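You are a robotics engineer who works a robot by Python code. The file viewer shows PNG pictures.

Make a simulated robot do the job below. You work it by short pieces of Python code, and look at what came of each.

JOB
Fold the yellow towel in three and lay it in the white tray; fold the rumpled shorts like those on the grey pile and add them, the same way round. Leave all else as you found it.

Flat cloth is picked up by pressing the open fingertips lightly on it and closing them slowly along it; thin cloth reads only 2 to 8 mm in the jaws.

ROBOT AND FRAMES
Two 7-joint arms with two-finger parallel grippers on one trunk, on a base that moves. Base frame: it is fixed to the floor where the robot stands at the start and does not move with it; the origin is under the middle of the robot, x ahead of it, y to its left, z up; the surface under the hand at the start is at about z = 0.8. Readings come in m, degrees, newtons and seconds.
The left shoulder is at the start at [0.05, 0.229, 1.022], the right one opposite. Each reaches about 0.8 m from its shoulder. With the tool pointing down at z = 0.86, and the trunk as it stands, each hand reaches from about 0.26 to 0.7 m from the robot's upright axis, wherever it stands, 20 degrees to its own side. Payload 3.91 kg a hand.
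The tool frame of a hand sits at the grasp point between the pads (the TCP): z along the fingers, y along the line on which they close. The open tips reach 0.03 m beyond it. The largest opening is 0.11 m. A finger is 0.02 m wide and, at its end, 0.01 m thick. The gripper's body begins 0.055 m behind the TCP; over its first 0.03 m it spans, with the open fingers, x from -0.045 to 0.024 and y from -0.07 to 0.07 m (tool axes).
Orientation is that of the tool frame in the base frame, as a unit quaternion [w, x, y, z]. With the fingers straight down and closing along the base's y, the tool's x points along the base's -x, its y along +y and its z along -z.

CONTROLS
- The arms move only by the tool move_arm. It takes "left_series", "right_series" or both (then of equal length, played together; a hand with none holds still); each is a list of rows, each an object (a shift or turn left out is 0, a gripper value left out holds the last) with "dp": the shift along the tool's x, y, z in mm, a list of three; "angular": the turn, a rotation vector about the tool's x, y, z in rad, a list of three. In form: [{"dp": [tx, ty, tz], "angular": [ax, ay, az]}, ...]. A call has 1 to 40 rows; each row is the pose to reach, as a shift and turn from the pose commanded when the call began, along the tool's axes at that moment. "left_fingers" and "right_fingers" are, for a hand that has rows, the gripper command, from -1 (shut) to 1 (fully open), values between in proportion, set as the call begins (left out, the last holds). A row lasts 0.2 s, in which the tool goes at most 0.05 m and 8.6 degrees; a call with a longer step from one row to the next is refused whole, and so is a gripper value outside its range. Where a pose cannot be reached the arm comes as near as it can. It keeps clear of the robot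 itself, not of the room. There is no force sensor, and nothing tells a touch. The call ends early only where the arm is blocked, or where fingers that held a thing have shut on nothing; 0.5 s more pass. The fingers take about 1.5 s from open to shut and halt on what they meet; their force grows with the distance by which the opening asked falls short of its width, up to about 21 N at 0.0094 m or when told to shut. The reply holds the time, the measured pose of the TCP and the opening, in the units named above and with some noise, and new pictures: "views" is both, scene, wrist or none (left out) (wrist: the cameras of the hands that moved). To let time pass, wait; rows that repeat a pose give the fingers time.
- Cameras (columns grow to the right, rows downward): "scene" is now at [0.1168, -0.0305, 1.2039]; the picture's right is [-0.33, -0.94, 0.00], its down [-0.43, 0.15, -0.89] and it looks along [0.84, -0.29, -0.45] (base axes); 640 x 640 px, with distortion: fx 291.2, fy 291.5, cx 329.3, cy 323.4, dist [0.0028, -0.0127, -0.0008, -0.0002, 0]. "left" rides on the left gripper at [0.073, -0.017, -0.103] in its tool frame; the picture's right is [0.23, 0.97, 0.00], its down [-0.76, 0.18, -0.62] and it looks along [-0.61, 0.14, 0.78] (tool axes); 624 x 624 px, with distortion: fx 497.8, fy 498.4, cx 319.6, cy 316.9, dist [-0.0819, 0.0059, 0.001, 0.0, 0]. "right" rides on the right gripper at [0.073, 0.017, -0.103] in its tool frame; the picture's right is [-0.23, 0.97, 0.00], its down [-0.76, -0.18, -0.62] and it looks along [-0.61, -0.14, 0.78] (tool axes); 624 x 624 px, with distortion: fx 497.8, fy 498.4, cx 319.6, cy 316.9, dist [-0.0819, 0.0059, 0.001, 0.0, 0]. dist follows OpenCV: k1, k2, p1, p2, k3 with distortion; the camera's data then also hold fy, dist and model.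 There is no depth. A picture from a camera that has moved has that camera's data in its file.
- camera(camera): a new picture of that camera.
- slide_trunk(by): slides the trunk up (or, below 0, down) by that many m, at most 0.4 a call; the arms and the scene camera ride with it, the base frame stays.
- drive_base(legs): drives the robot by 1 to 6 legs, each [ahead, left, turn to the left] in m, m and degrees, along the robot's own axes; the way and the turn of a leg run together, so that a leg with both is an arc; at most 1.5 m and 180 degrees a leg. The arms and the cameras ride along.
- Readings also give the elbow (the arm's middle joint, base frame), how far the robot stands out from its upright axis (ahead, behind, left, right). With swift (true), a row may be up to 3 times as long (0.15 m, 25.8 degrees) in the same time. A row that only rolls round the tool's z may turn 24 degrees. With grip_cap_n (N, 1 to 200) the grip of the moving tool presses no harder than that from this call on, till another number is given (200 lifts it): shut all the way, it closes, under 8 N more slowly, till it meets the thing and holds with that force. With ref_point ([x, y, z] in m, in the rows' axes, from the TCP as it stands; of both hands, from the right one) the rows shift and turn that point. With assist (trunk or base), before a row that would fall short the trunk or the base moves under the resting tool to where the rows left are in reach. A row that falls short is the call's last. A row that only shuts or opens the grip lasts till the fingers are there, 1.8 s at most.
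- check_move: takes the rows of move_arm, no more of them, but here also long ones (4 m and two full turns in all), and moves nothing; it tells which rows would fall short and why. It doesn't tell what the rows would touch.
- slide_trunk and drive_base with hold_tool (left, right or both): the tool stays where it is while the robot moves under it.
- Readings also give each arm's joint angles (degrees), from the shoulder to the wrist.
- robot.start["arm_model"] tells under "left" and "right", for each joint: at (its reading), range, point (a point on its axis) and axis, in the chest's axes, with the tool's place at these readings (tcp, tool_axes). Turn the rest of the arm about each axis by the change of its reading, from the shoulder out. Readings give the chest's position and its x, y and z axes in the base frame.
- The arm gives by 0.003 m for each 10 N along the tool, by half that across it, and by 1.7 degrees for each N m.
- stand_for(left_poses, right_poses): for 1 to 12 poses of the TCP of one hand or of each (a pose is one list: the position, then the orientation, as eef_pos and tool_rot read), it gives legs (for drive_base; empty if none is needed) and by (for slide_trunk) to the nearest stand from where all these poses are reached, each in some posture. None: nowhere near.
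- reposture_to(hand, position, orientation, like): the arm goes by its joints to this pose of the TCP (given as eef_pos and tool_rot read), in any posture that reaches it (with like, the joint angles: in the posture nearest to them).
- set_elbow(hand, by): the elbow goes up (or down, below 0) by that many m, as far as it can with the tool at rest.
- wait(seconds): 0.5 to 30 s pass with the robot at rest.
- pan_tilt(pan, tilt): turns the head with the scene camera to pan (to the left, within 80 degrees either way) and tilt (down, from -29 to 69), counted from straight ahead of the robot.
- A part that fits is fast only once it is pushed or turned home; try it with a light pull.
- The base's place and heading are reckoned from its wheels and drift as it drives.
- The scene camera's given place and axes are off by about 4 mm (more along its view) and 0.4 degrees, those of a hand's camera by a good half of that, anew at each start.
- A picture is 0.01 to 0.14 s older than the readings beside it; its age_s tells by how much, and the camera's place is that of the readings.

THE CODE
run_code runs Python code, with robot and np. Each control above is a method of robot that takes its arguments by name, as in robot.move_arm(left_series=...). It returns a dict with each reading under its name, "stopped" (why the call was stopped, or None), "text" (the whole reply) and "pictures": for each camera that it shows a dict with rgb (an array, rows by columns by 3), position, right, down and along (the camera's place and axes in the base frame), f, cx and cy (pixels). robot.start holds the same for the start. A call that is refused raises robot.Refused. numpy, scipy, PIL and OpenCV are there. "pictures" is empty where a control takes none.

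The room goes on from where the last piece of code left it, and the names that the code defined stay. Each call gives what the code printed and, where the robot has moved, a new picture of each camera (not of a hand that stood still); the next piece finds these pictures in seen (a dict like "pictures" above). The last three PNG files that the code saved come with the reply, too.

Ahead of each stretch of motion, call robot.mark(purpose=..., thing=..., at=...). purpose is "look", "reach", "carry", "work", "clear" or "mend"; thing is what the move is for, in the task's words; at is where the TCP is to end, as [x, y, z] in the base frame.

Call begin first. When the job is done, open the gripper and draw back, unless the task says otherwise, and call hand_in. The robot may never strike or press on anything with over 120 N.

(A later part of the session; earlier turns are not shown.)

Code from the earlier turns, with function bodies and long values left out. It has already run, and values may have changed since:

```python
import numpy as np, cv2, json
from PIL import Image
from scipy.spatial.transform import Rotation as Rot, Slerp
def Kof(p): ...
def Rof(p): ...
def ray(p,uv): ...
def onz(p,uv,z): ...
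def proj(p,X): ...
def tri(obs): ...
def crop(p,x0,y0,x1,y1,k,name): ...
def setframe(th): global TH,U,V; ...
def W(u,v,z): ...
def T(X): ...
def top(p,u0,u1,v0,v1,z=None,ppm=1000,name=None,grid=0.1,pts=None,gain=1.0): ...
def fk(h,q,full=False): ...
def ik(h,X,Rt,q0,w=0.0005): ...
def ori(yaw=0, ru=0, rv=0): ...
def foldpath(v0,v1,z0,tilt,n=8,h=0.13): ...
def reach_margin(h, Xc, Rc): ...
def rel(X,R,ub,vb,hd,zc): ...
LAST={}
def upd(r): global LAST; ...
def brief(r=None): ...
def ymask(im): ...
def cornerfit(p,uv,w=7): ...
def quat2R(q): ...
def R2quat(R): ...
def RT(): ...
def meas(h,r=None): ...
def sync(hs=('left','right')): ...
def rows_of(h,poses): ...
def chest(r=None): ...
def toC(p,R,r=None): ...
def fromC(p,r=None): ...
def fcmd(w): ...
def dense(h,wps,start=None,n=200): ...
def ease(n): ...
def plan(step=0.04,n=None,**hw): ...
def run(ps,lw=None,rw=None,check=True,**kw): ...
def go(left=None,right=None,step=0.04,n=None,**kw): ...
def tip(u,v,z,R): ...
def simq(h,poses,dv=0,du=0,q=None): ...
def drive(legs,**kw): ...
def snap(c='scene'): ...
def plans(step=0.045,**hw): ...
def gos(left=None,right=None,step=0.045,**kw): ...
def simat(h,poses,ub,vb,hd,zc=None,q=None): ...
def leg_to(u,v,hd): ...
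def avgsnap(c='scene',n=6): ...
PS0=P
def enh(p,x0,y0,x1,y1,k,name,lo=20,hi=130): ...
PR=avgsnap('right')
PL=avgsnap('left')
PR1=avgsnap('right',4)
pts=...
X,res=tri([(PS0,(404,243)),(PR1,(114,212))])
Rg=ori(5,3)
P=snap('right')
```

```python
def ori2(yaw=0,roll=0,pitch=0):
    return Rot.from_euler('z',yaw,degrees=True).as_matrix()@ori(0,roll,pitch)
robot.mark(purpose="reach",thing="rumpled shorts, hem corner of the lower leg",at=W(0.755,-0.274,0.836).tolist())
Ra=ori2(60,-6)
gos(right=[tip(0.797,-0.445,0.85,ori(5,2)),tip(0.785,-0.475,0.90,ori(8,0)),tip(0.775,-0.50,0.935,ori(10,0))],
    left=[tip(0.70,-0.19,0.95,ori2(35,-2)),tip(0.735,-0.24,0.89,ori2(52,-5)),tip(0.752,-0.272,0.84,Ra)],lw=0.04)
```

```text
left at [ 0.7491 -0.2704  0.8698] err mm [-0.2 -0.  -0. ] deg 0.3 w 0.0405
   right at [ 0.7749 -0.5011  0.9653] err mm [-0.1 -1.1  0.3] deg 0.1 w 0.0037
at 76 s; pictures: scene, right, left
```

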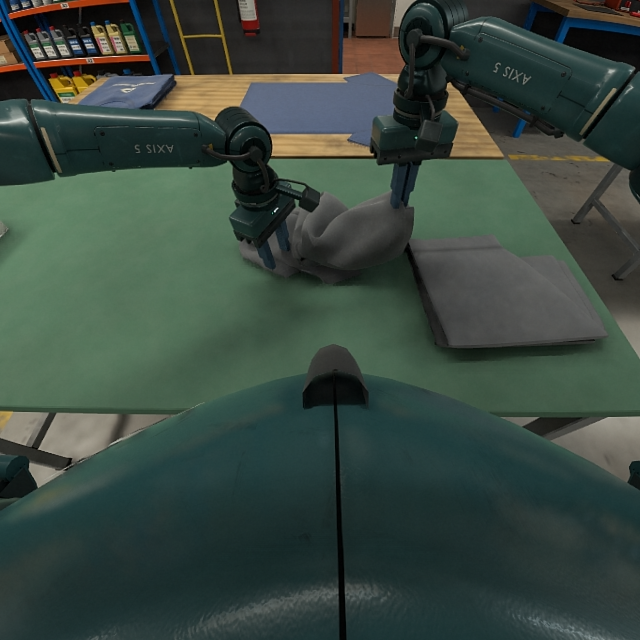

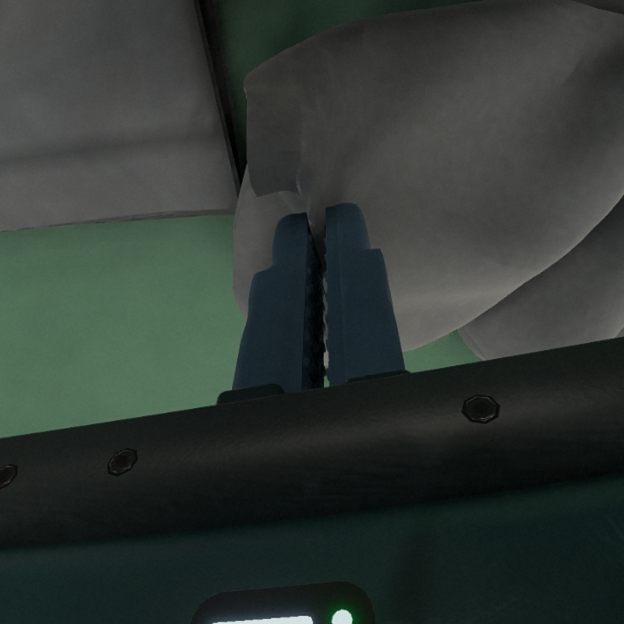

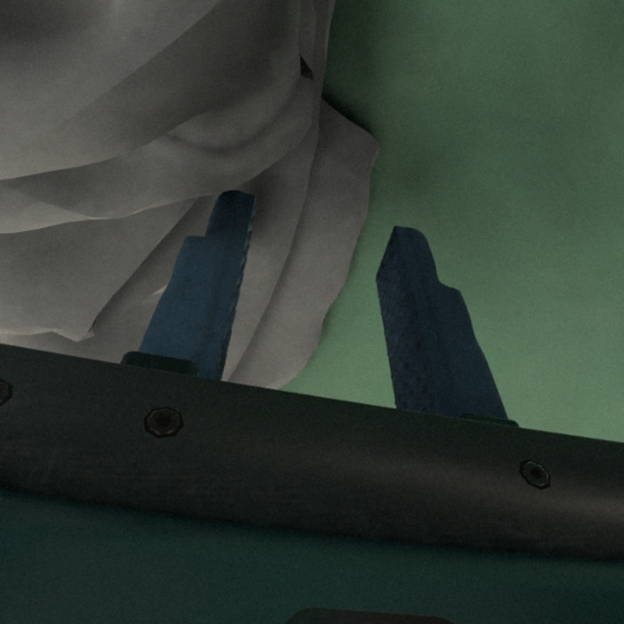

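```python
S11=dict(seen)
def fingers(h,p=None,R=None,w=None):
    if p is None: p,R=meas(h)
    w=LAST[h+'_width'] if w is None else w
    out=[]
    for sy in(-1,1):
        for sx in(-1,1):
            for t in(0,0.01): out.append(p+R@np.array([sx*0.01,sy*(w/2+t),0.03]))
    return out
top(S11['left'],0.68,0.86,-0.37,-0.17,ppm=5000,name='t0.png',z=0.808,gain=1.9,grid=0.02,pts=fingers('left'))
```

```text
at 76 s; pictures: t0.png
```

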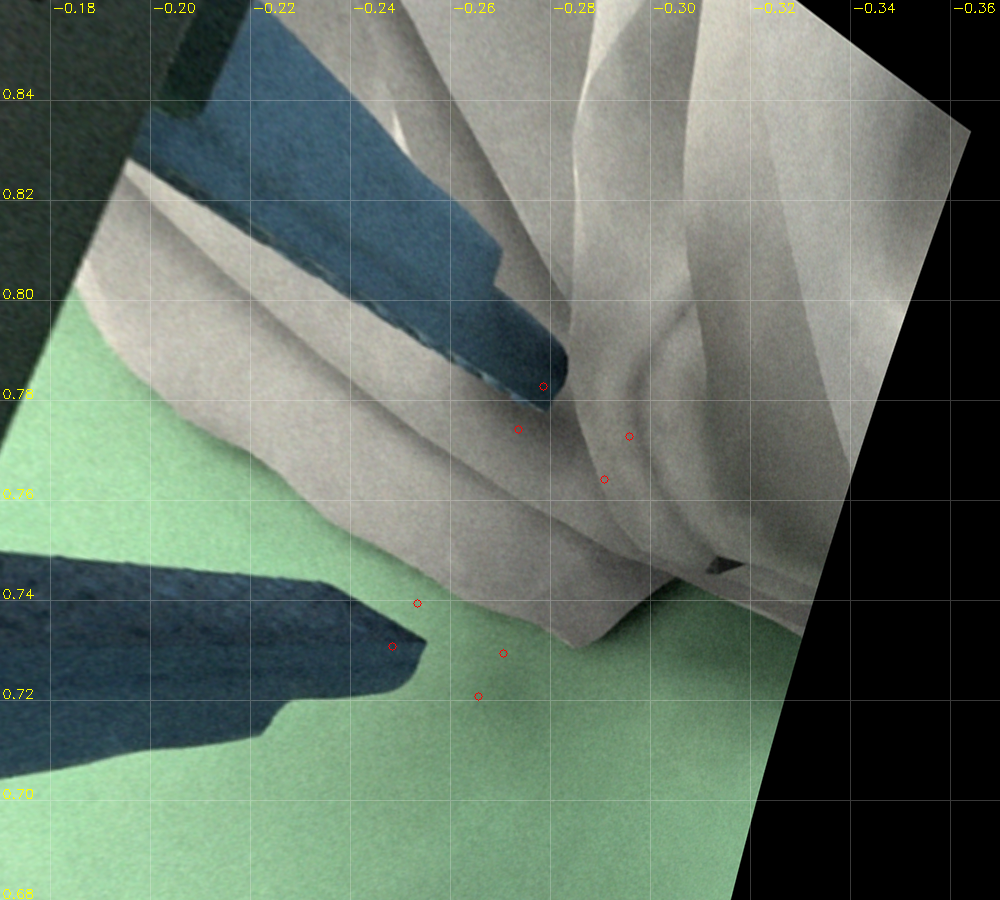

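```python
robot.mark(purpose="work",thing="rumpled shorts, lift the upper leg",at=W(0.79,-0.47,1.12).tolist())
go(right=[tip(0.80,-0.47,1.09,ori(10,0,-22))],step=0.04)
P=avgsnap('scene',4);enh(P,210,90,450,310,6,'c1.png',15,125)
```

```text
right at [ 0.7886 -0.4703  1.118 ] err mm [-0.1 -0.3  0.2] deg 0.3 w 0.0037
at 78 s; pictures: scene, right, c1.png
```

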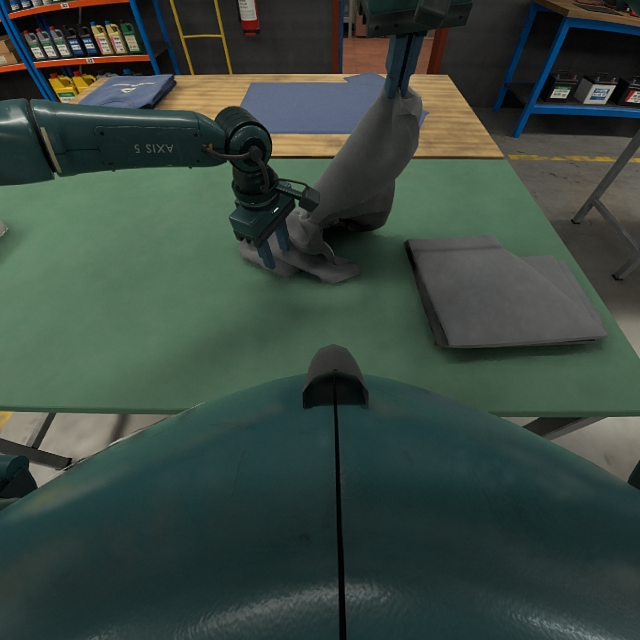

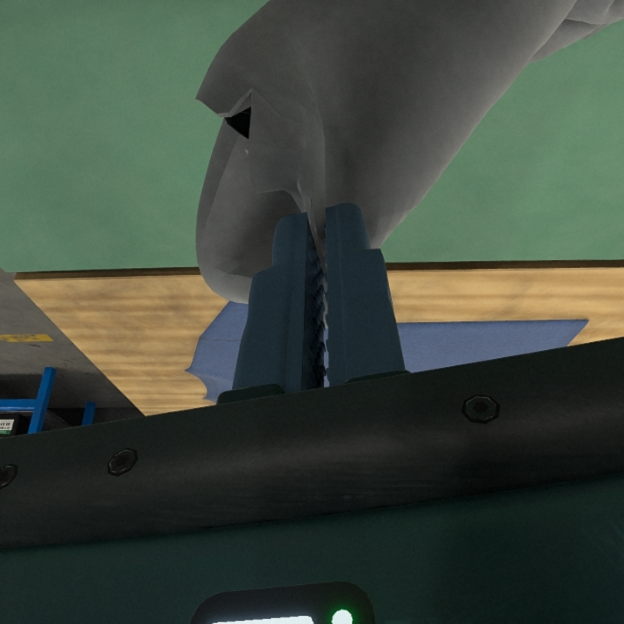

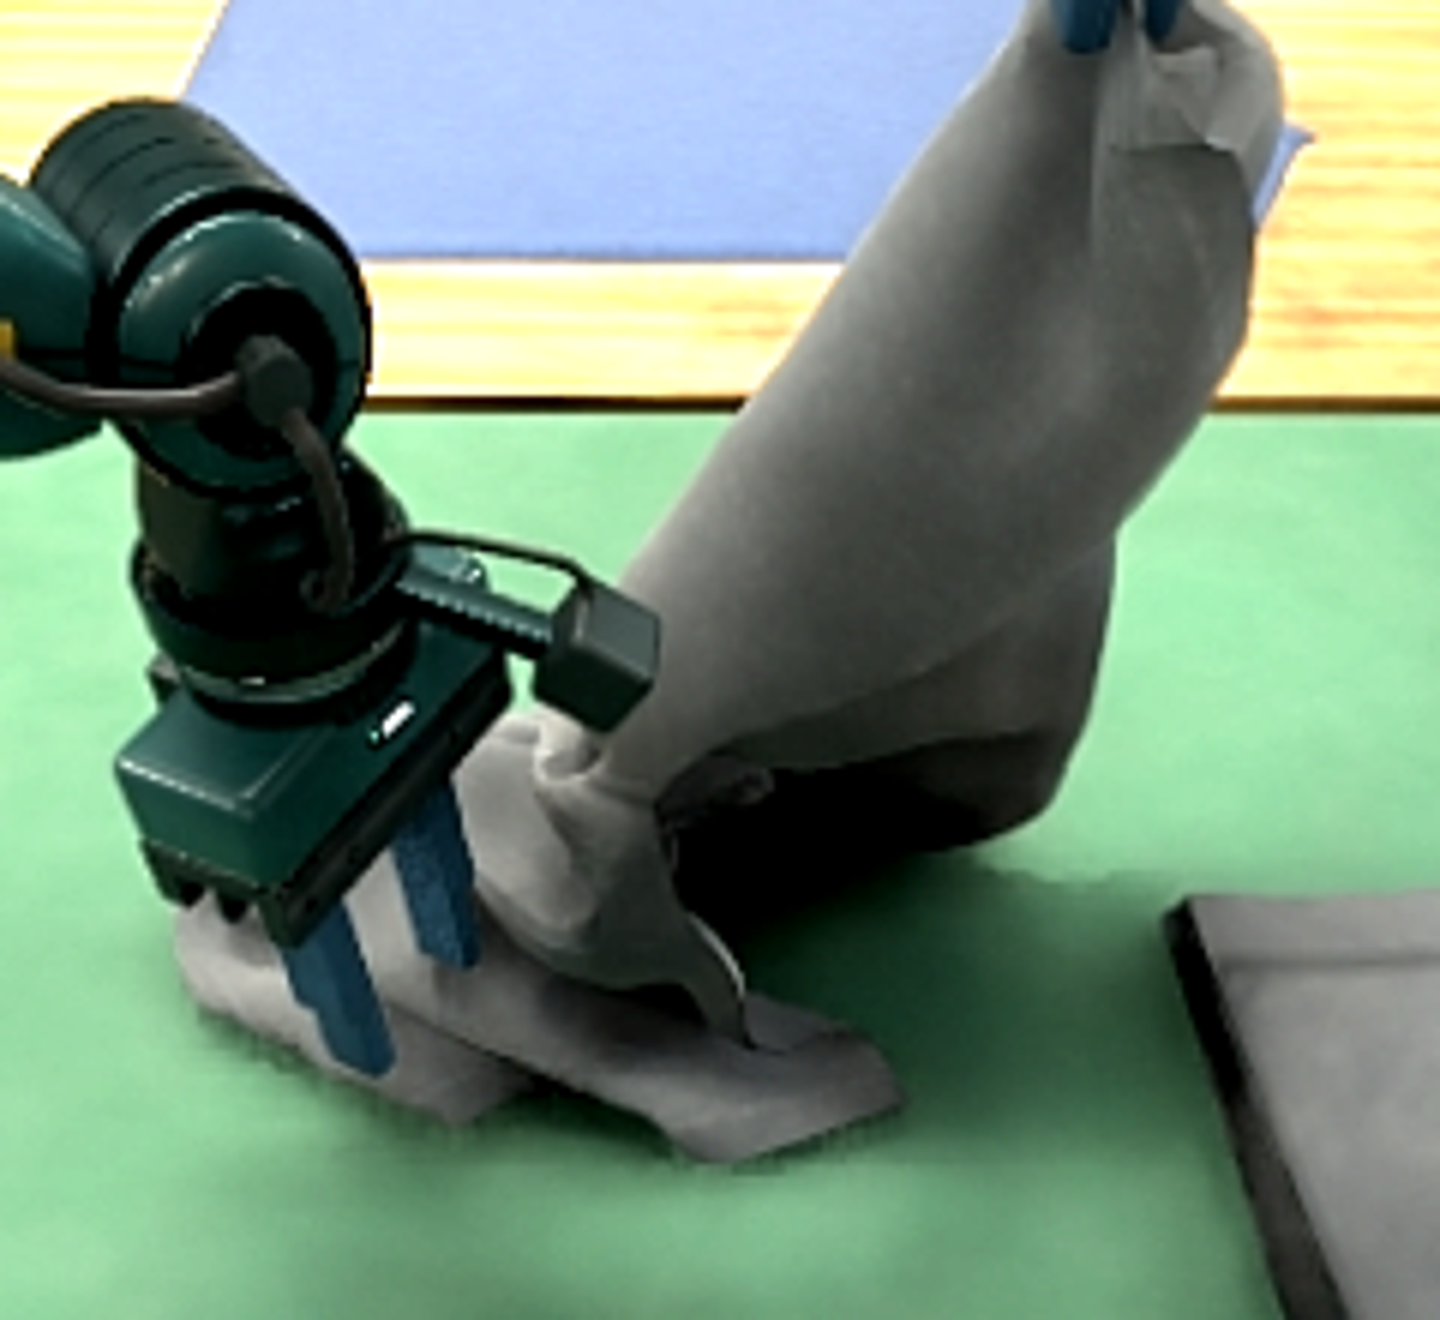

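```python
PL2=avgsnap('left',3);enh(PL2,0,0,624,440,2.3,'c1.png',15,125)
top(PL2,0.68,0.86,-0.37,-0.17,ppm=5000,name='t0.png',z=0.808,gain=1.9,grid=0.02,pts=fingers('left'))
```

```text
at 78 s; pictures: c1.png, t0.png
```

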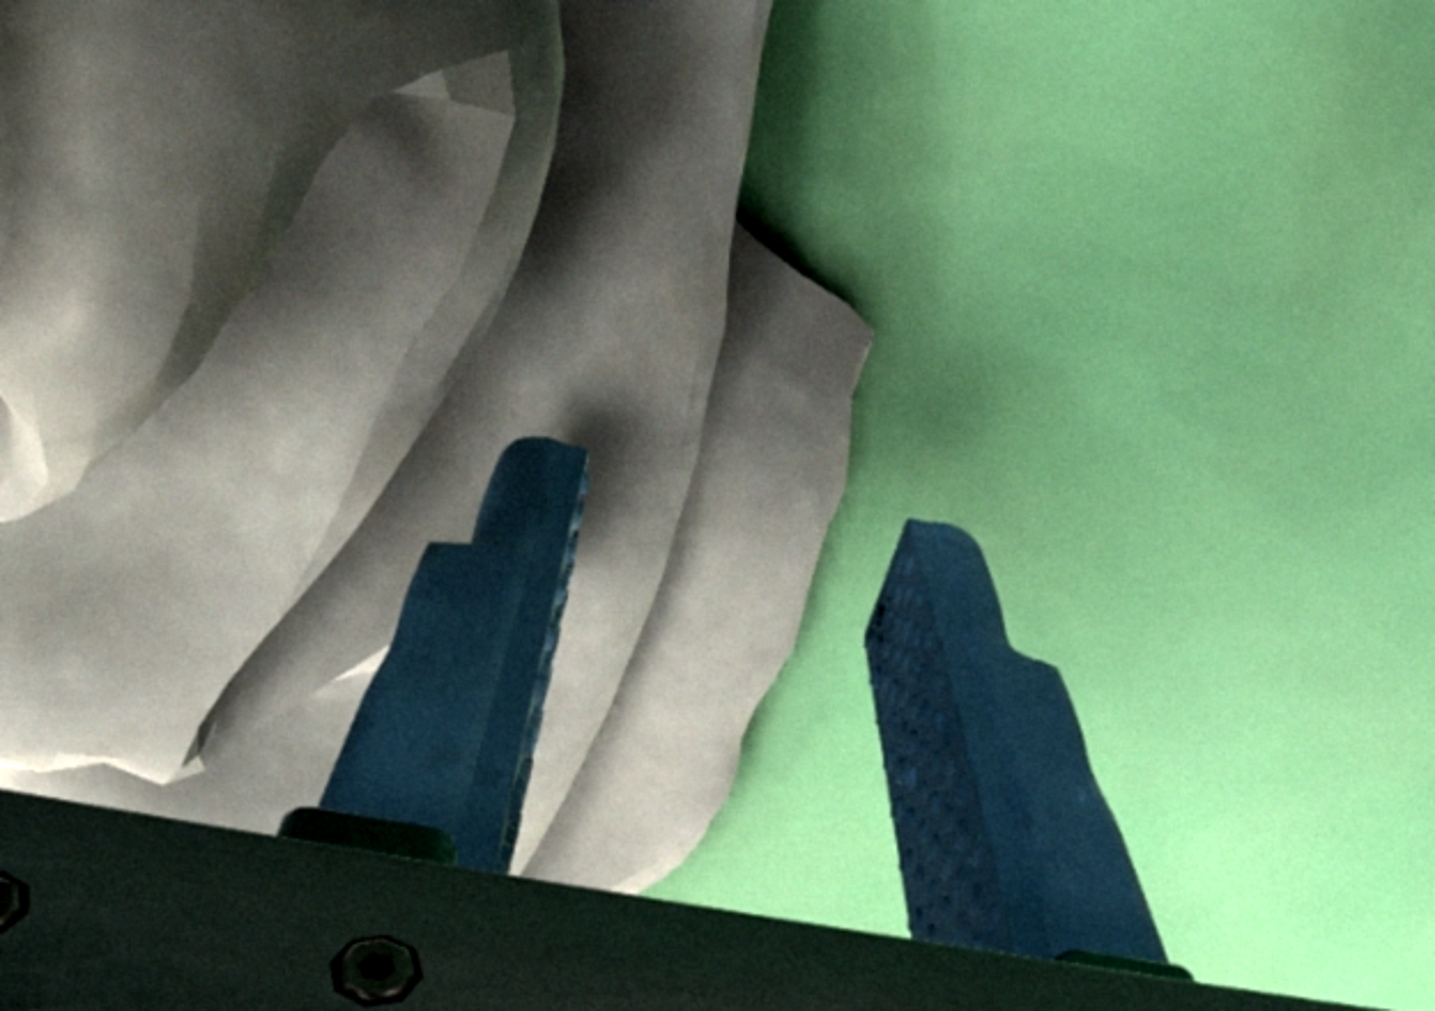

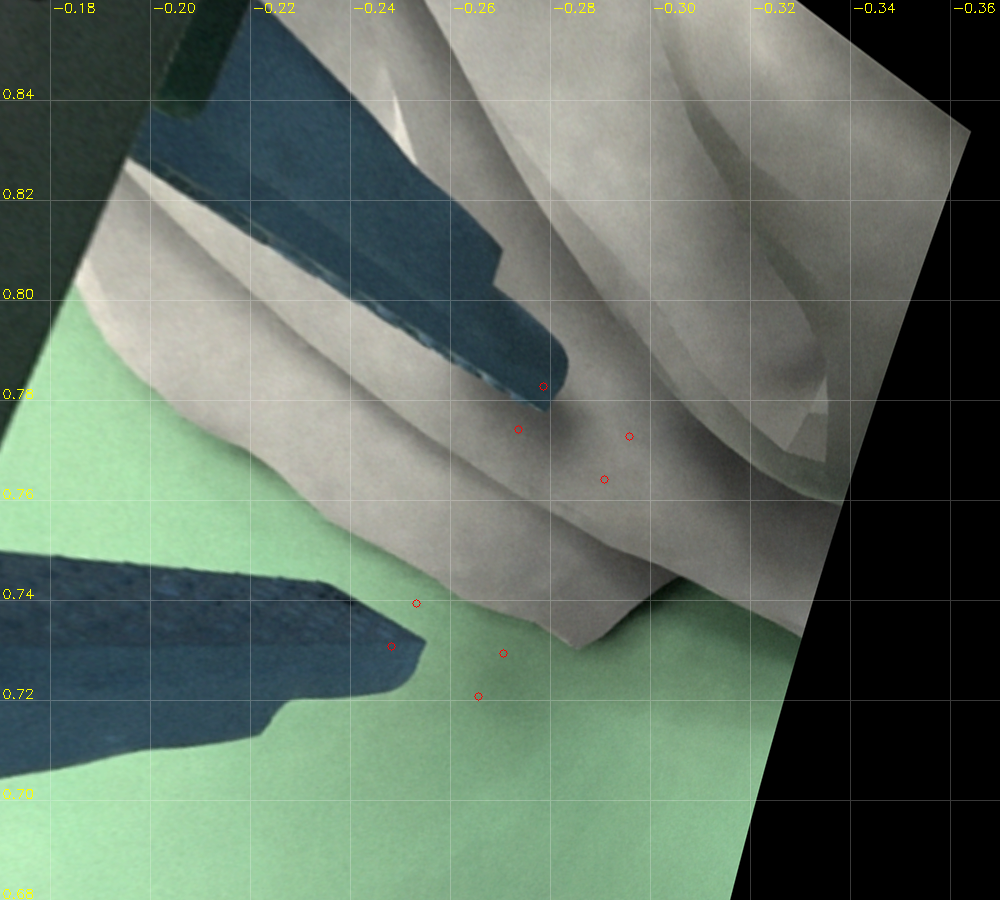

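```python
E=np.array([0.7425,-0.260]);nn=np.array([0.866,-0.5])
def at(d,z,R=None): q=E+d*nn; return tip(q[0],q[1],z,Ra if R is None else R)
robot.mark(purpose="reach",thing="rumpled shorts, hem corner of the lower leg",at=W(0.755,-0.268,0.835).tolist())
run({'left':[at(-0.010,0.83),at(-0.013,0.812),at(-0.006,0.8095),at(0.006,0.8095),at(0.012,0.808),at(0.012,0.8035)]})
```

```text
left at [ 0.75   -0.2644  0.834 ] err mm [-0.2  0.1  0.7] deg 0.3 w 0.0403
at 80 s; pictures: scene, left
```

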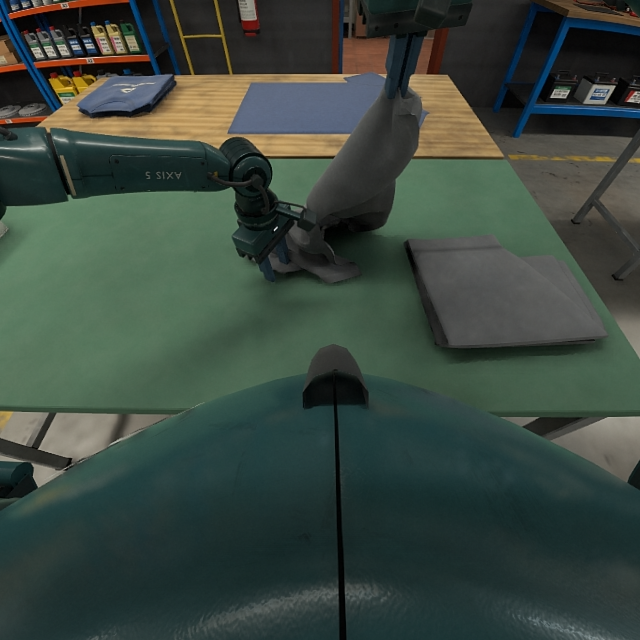

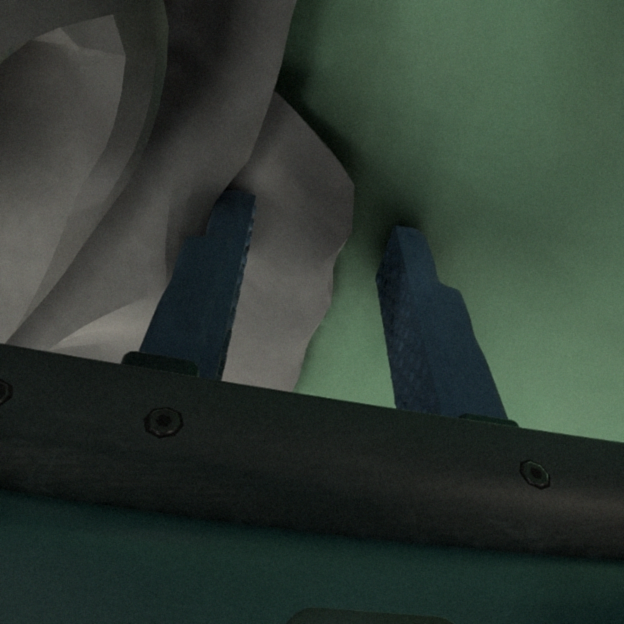

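```python
r=run({'left':[at(0.022,0.8022),at(0.026,0.8015),at(0.026,0.8012)]},lw=0)
```

```text
left at [ 0.7625 -0.2709  0.8338] err mm [0.2 0.5 2.8] deg 0.3 w 0.0035
at 81 s; pictures: scene, left
```

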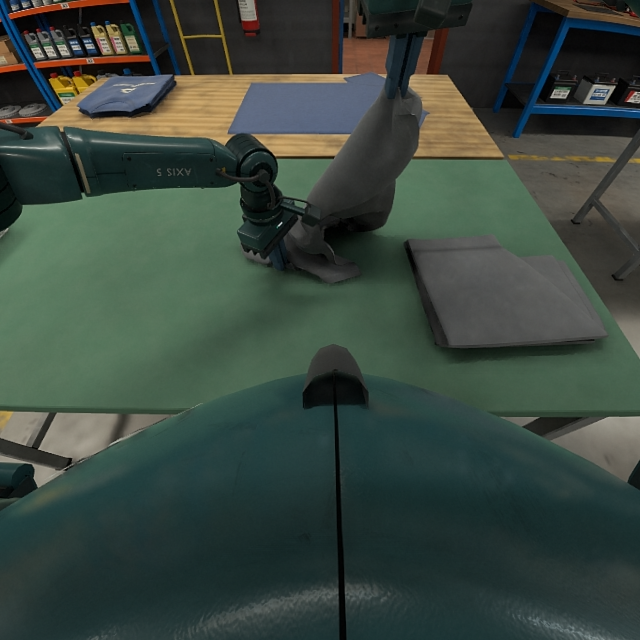

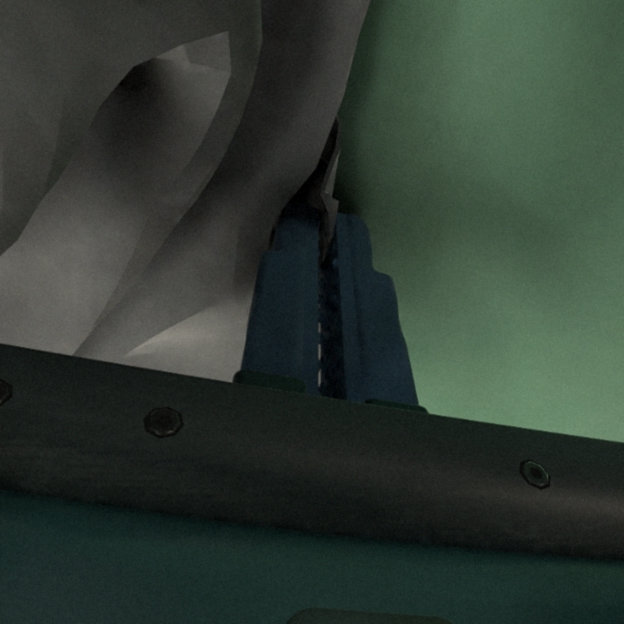

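```python
robot.mark(purpose="work",thing="rumpled shorts, open them out",at=W(0.70,-0.10,1.12).tolist())
gos(left=[tip(0.745,-0.25,0.86,ori2(55,-3)),tip(0.715,-0.17,0.98,ori(35,0,-10)),tip(0.70,-0.09,1.10,ori(15,0,-22))],
    right=[tip(0.79,-0.475,1.095,ori(8,0,-22)),tip(0.75,-0.49,1.10,ori(4,0,-22)),tip(0.70,-0.51,1.10,ori(0,0,-22))],step=0.04)
P=avgsnap('scene',4);enh(P,110,30,490,330,4,'c1.png',15,125)
```

```text
left at [ 0.6893 -0.0901  1.1275] err mm [ 0.5 -0.1 -0.3] deg 0.3 w 0.0033
   right at [ 0.6887 -0.5106  1.1274] err mm [-0.  -0.6 -0.4] deg 0.3 w 0.0037
at 84 s; pictures: scene, right, left, c1.png
```

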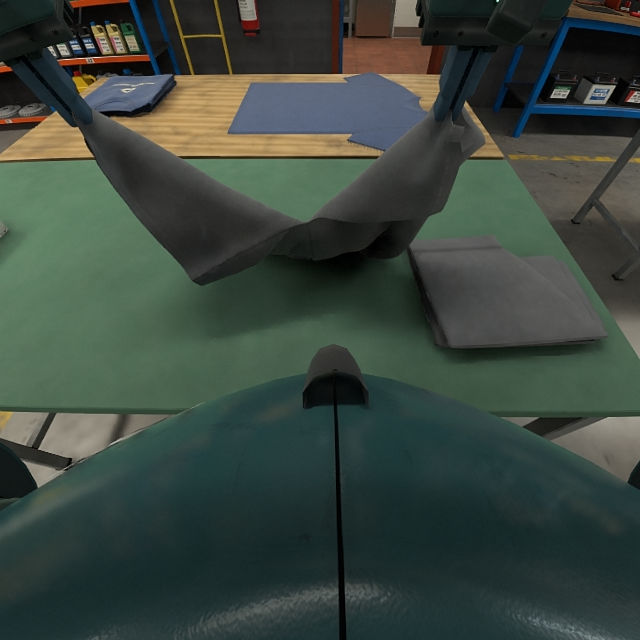

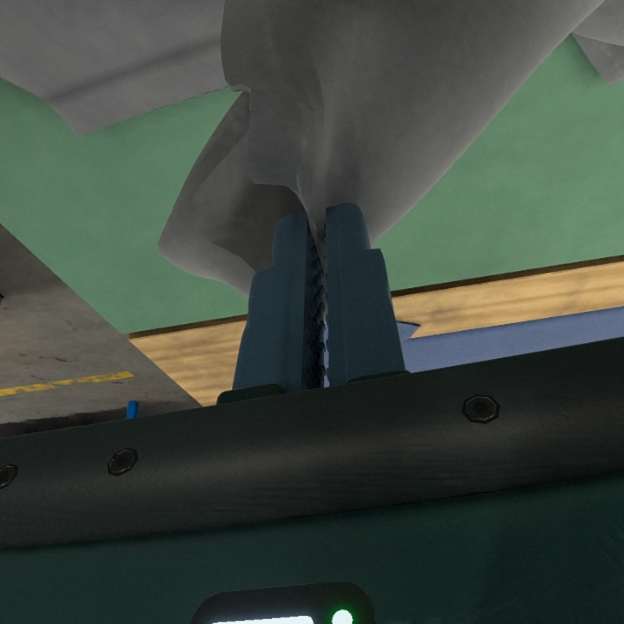

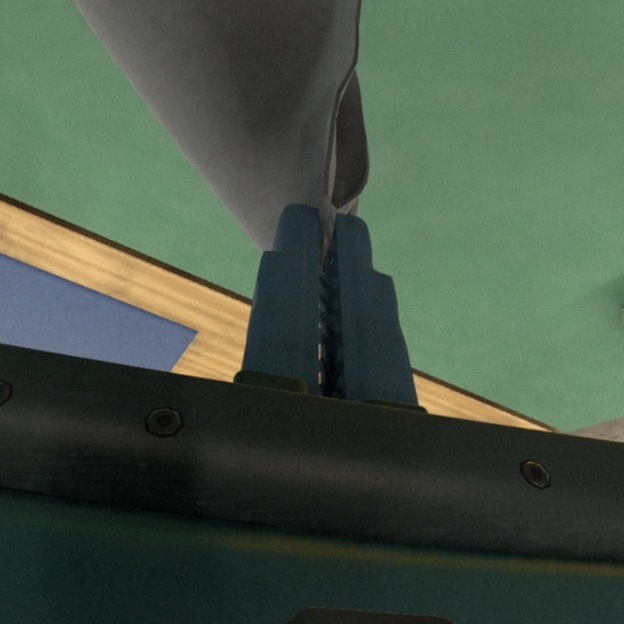

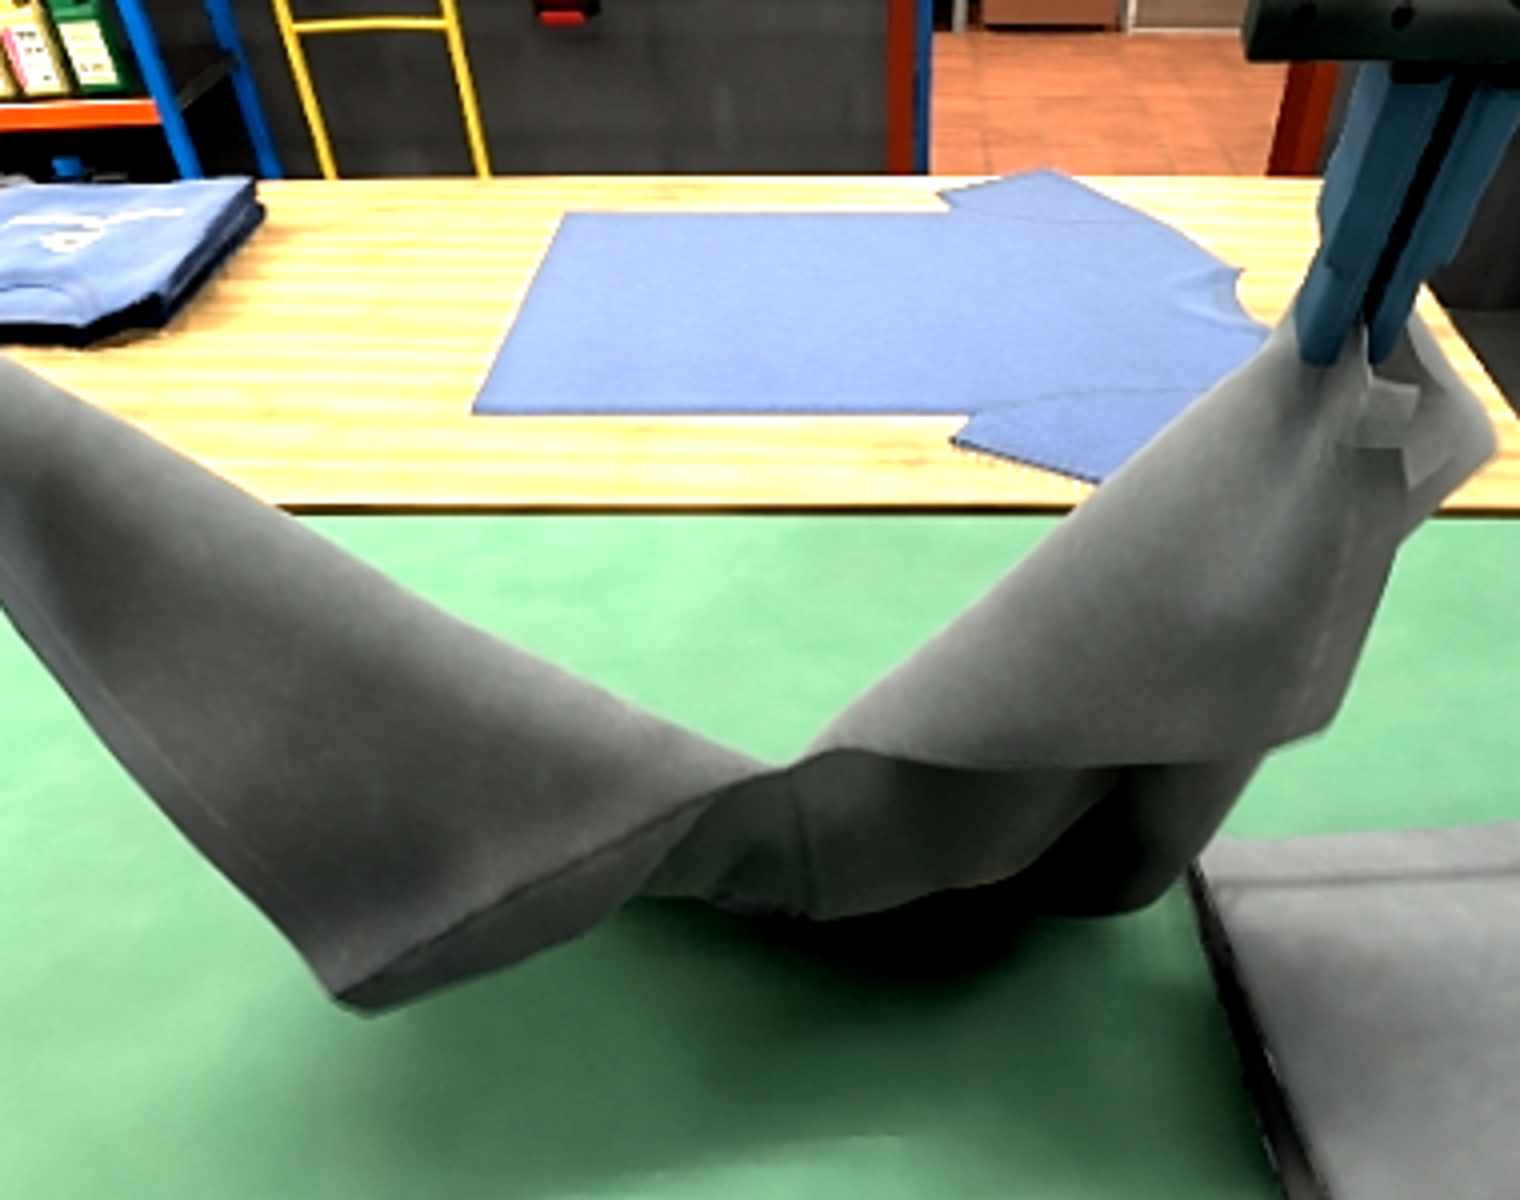

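```python
def slide(by,**kw):
    r=upd(robot.slide_trunk(by=by,**kw)); sync(); brief(); return r
robot.mark(purpose="carry",thing="rumpled shorts to the clear part of the table",at=W(0.69,0.15,1.31).tolist())
slide(0.185)
P=avgsnap('scene',3);enh(P,30,30,560,400,2.8,'c1.png',15,125)
```

```text
t 87.2 stopped None base [ 0.2124 -0.3611] -22.8 chest z 1.2759
  left [ 0.6896 -0.0899  1.3114] w 0.0033 q [128.5, 58.0, -99.1, 103.1, -80.7, 93.3, -119.4]
  right [ 0.6895 -0.5112  1.3114] w 0.0037 q [111.7, 35.4, -78.1, 99.6, -88.1, 101.1, -116.8]
at 88 s; pictures: scene, right, left, c1.png
```

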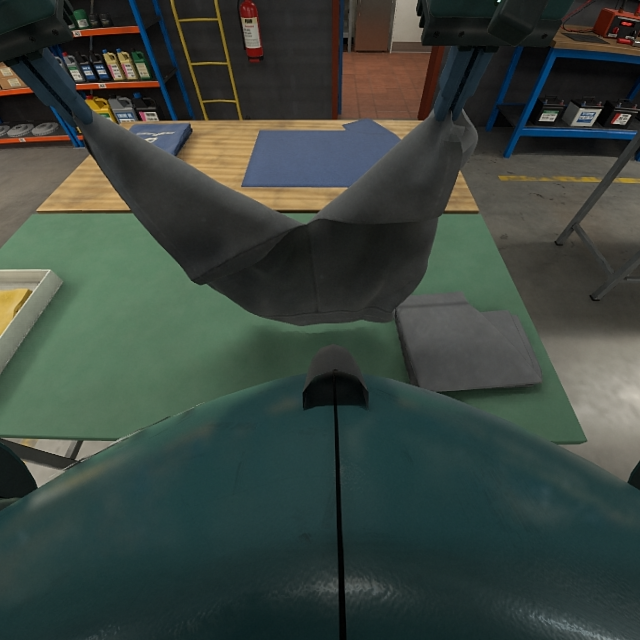

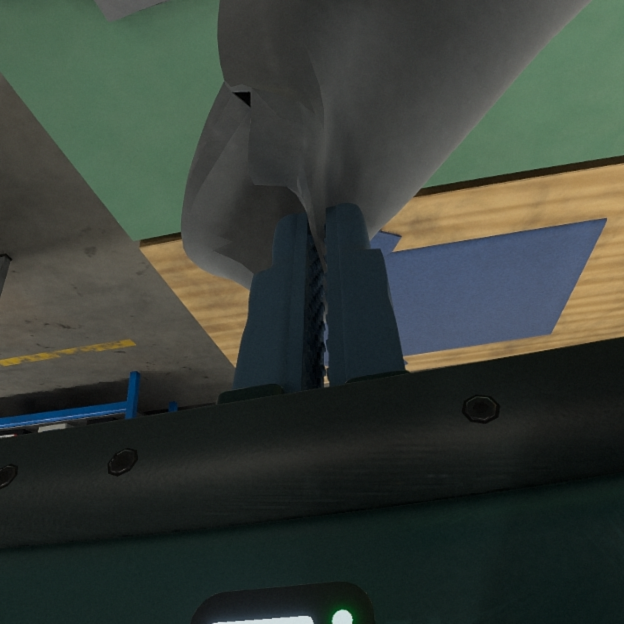

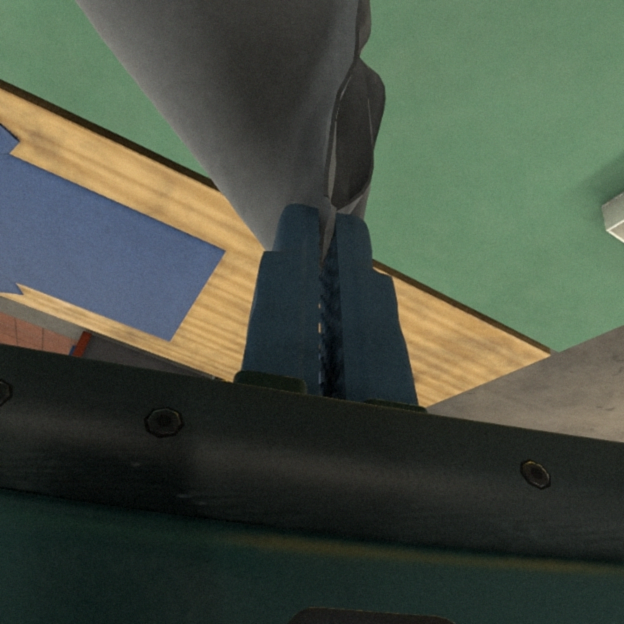

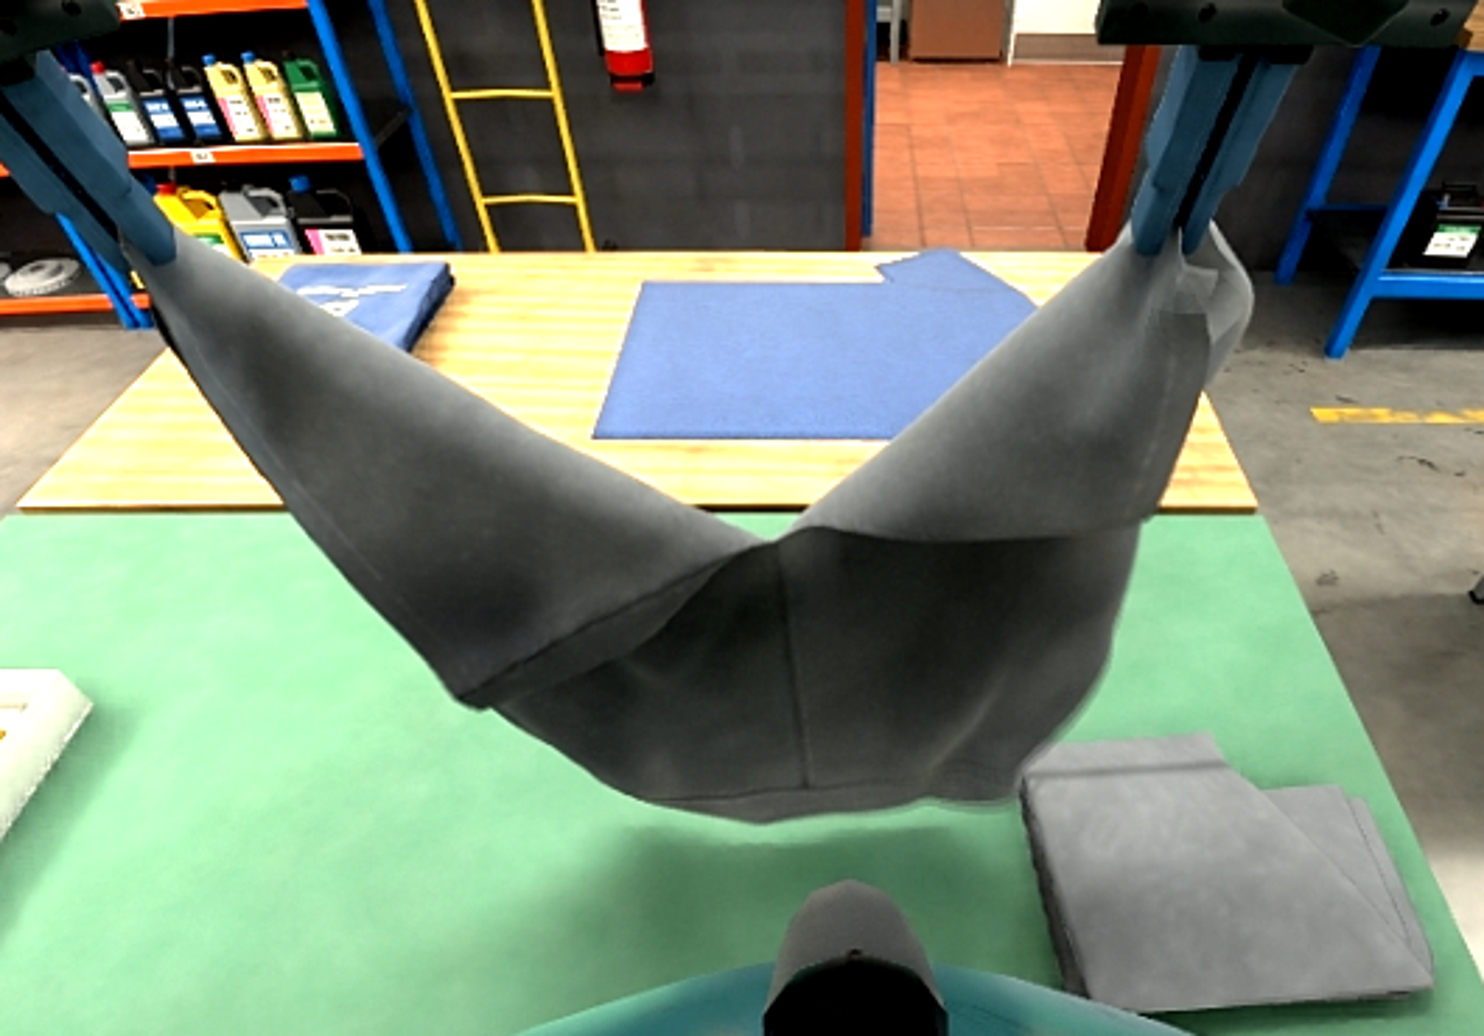

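```python
drive([leg_to(0.212,-0.08,-0.8)])
robot.mark(purpose="work",thing="rumpled shorts, spread and lay them on the table",at=W(0.52,0.22,0.87).tolist())
go(left=[tip(0.87,0.205,1.27,ori(0,-20,-45))],right=[tip(0.87,-0.355,1.27,ori(0,20,-45))],step=0.035)
P=avgsnap('scene',3);enh(P,100,30,560,380,3.2,'c1.png',15,125)
```

```text
t 93.2 stopped None base [ 0.2113 -0.0867] -22.6 chest z 1.2756
  left [0.6866 0.192  1.312 ] w 0.0033 q [128.5, 57.9, -99.1, 103.1, -80.6, 93.3, -119.4]
  right [ 0.6874 -0.229   1.3125] w 0.0037 q [111.8, 35.4, -78.1, 99.6, -88.0, 101.2, -116.8]
   left at [0.8495 0.2116 1.2903] err mm [ 0.7 -0.7  0.4] deg 0.2 w 0.0033
   right at [ 0.8494 -0.3617  1.2901] err mm [0.6 0.5 0.2] deg 0.2 w 0.0037
at 96 s; pictures: scene, right, left, c1.png
```

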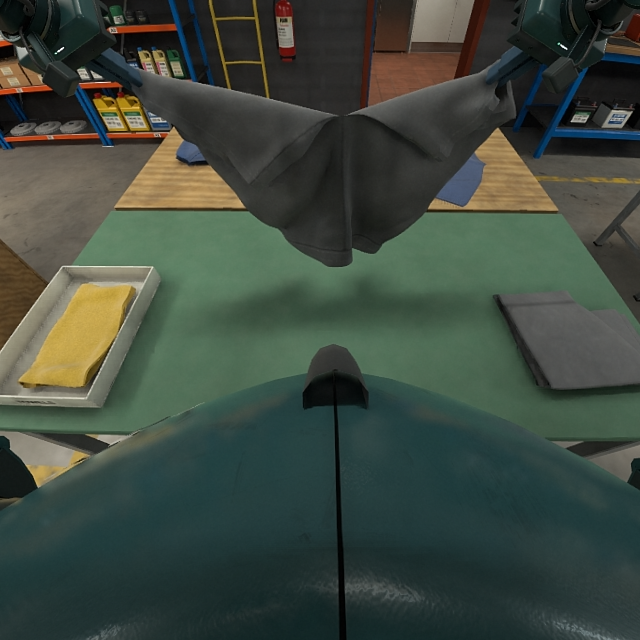

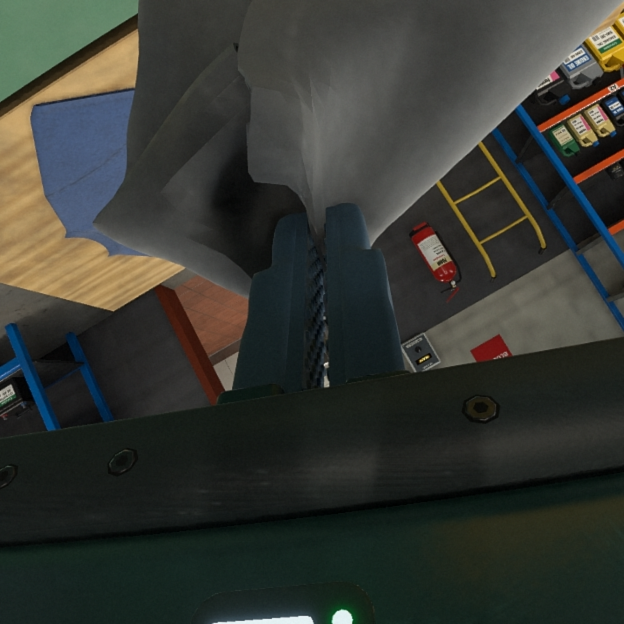

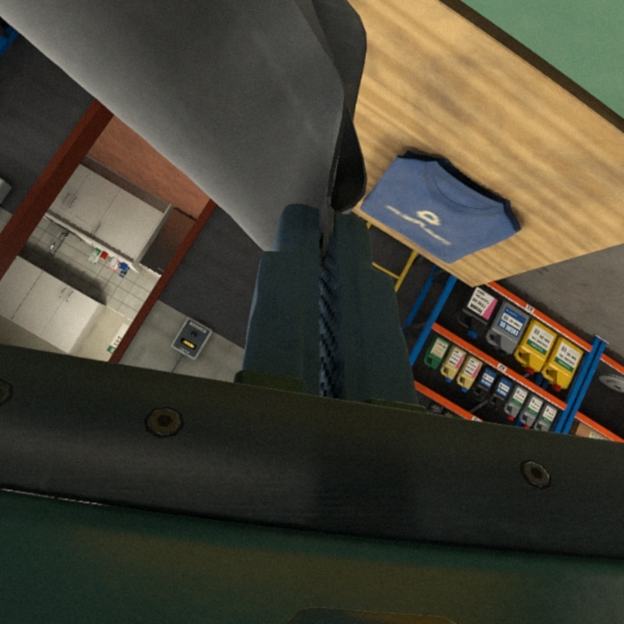

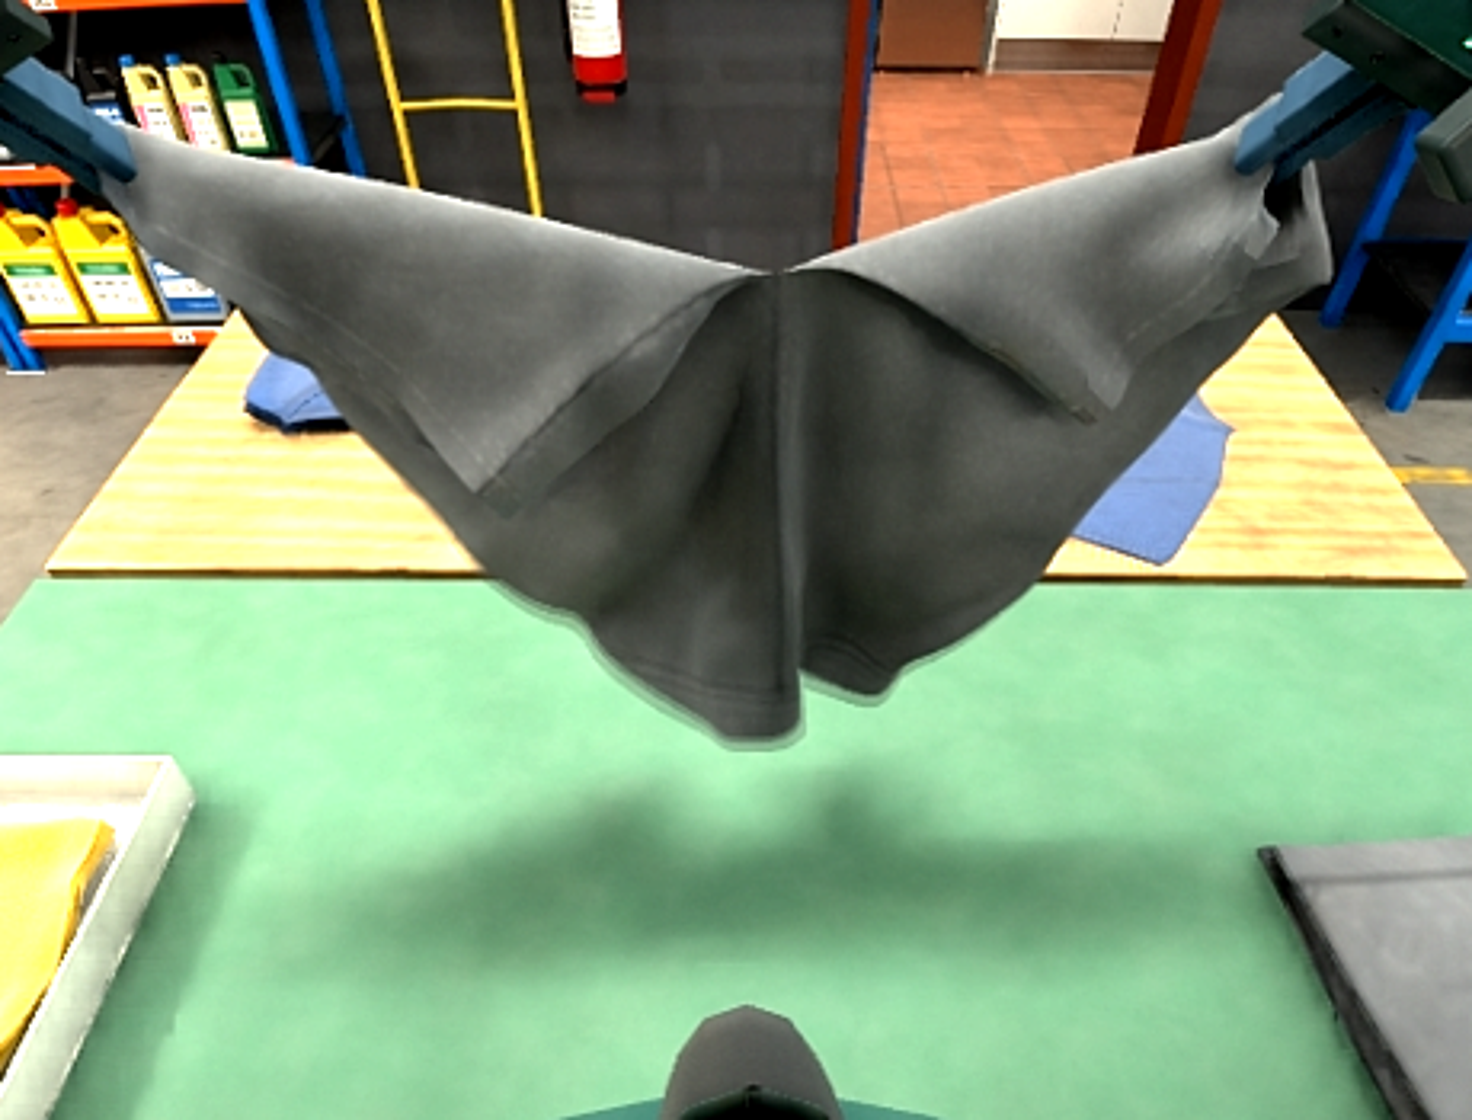

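```python
vc=-0.075
seq=[(0.865,1.30,0.44,15,-45),(0.80,1.245,0.44,15,-38),(0.69,1.17,0.445,15,-25),(0.58,1.10,0.45,18,-12),(0.51,1.02,0.46,20,-4)]
ps=plans(step=0.035,left=[tip(u,vc+w/2,z,ori(0,-ro,pi)) for u,z,w,ro,pi in seq],right=[tip(u,vc-w/2,z,ori(0,ro,pi)) for u,z,w,ro,pi in seq])
print(len(ps['left']))
r=run(ps)
P=snap();enh(P,130,130,540,420,3.6,'c1.png',15,125)
```

```text
16
   left at [0.5073 0.1662 1.048 ] err mm [-0.6  1.  -0.1] deg 0.2 w 0.0033
   right at [ 0.5073 -0.3142  1.0475] err mm [-0.6  1.  -0.6] deg 0.2 w 0.0037
at 103 s; pictures: scene, right, left, c1.png
```

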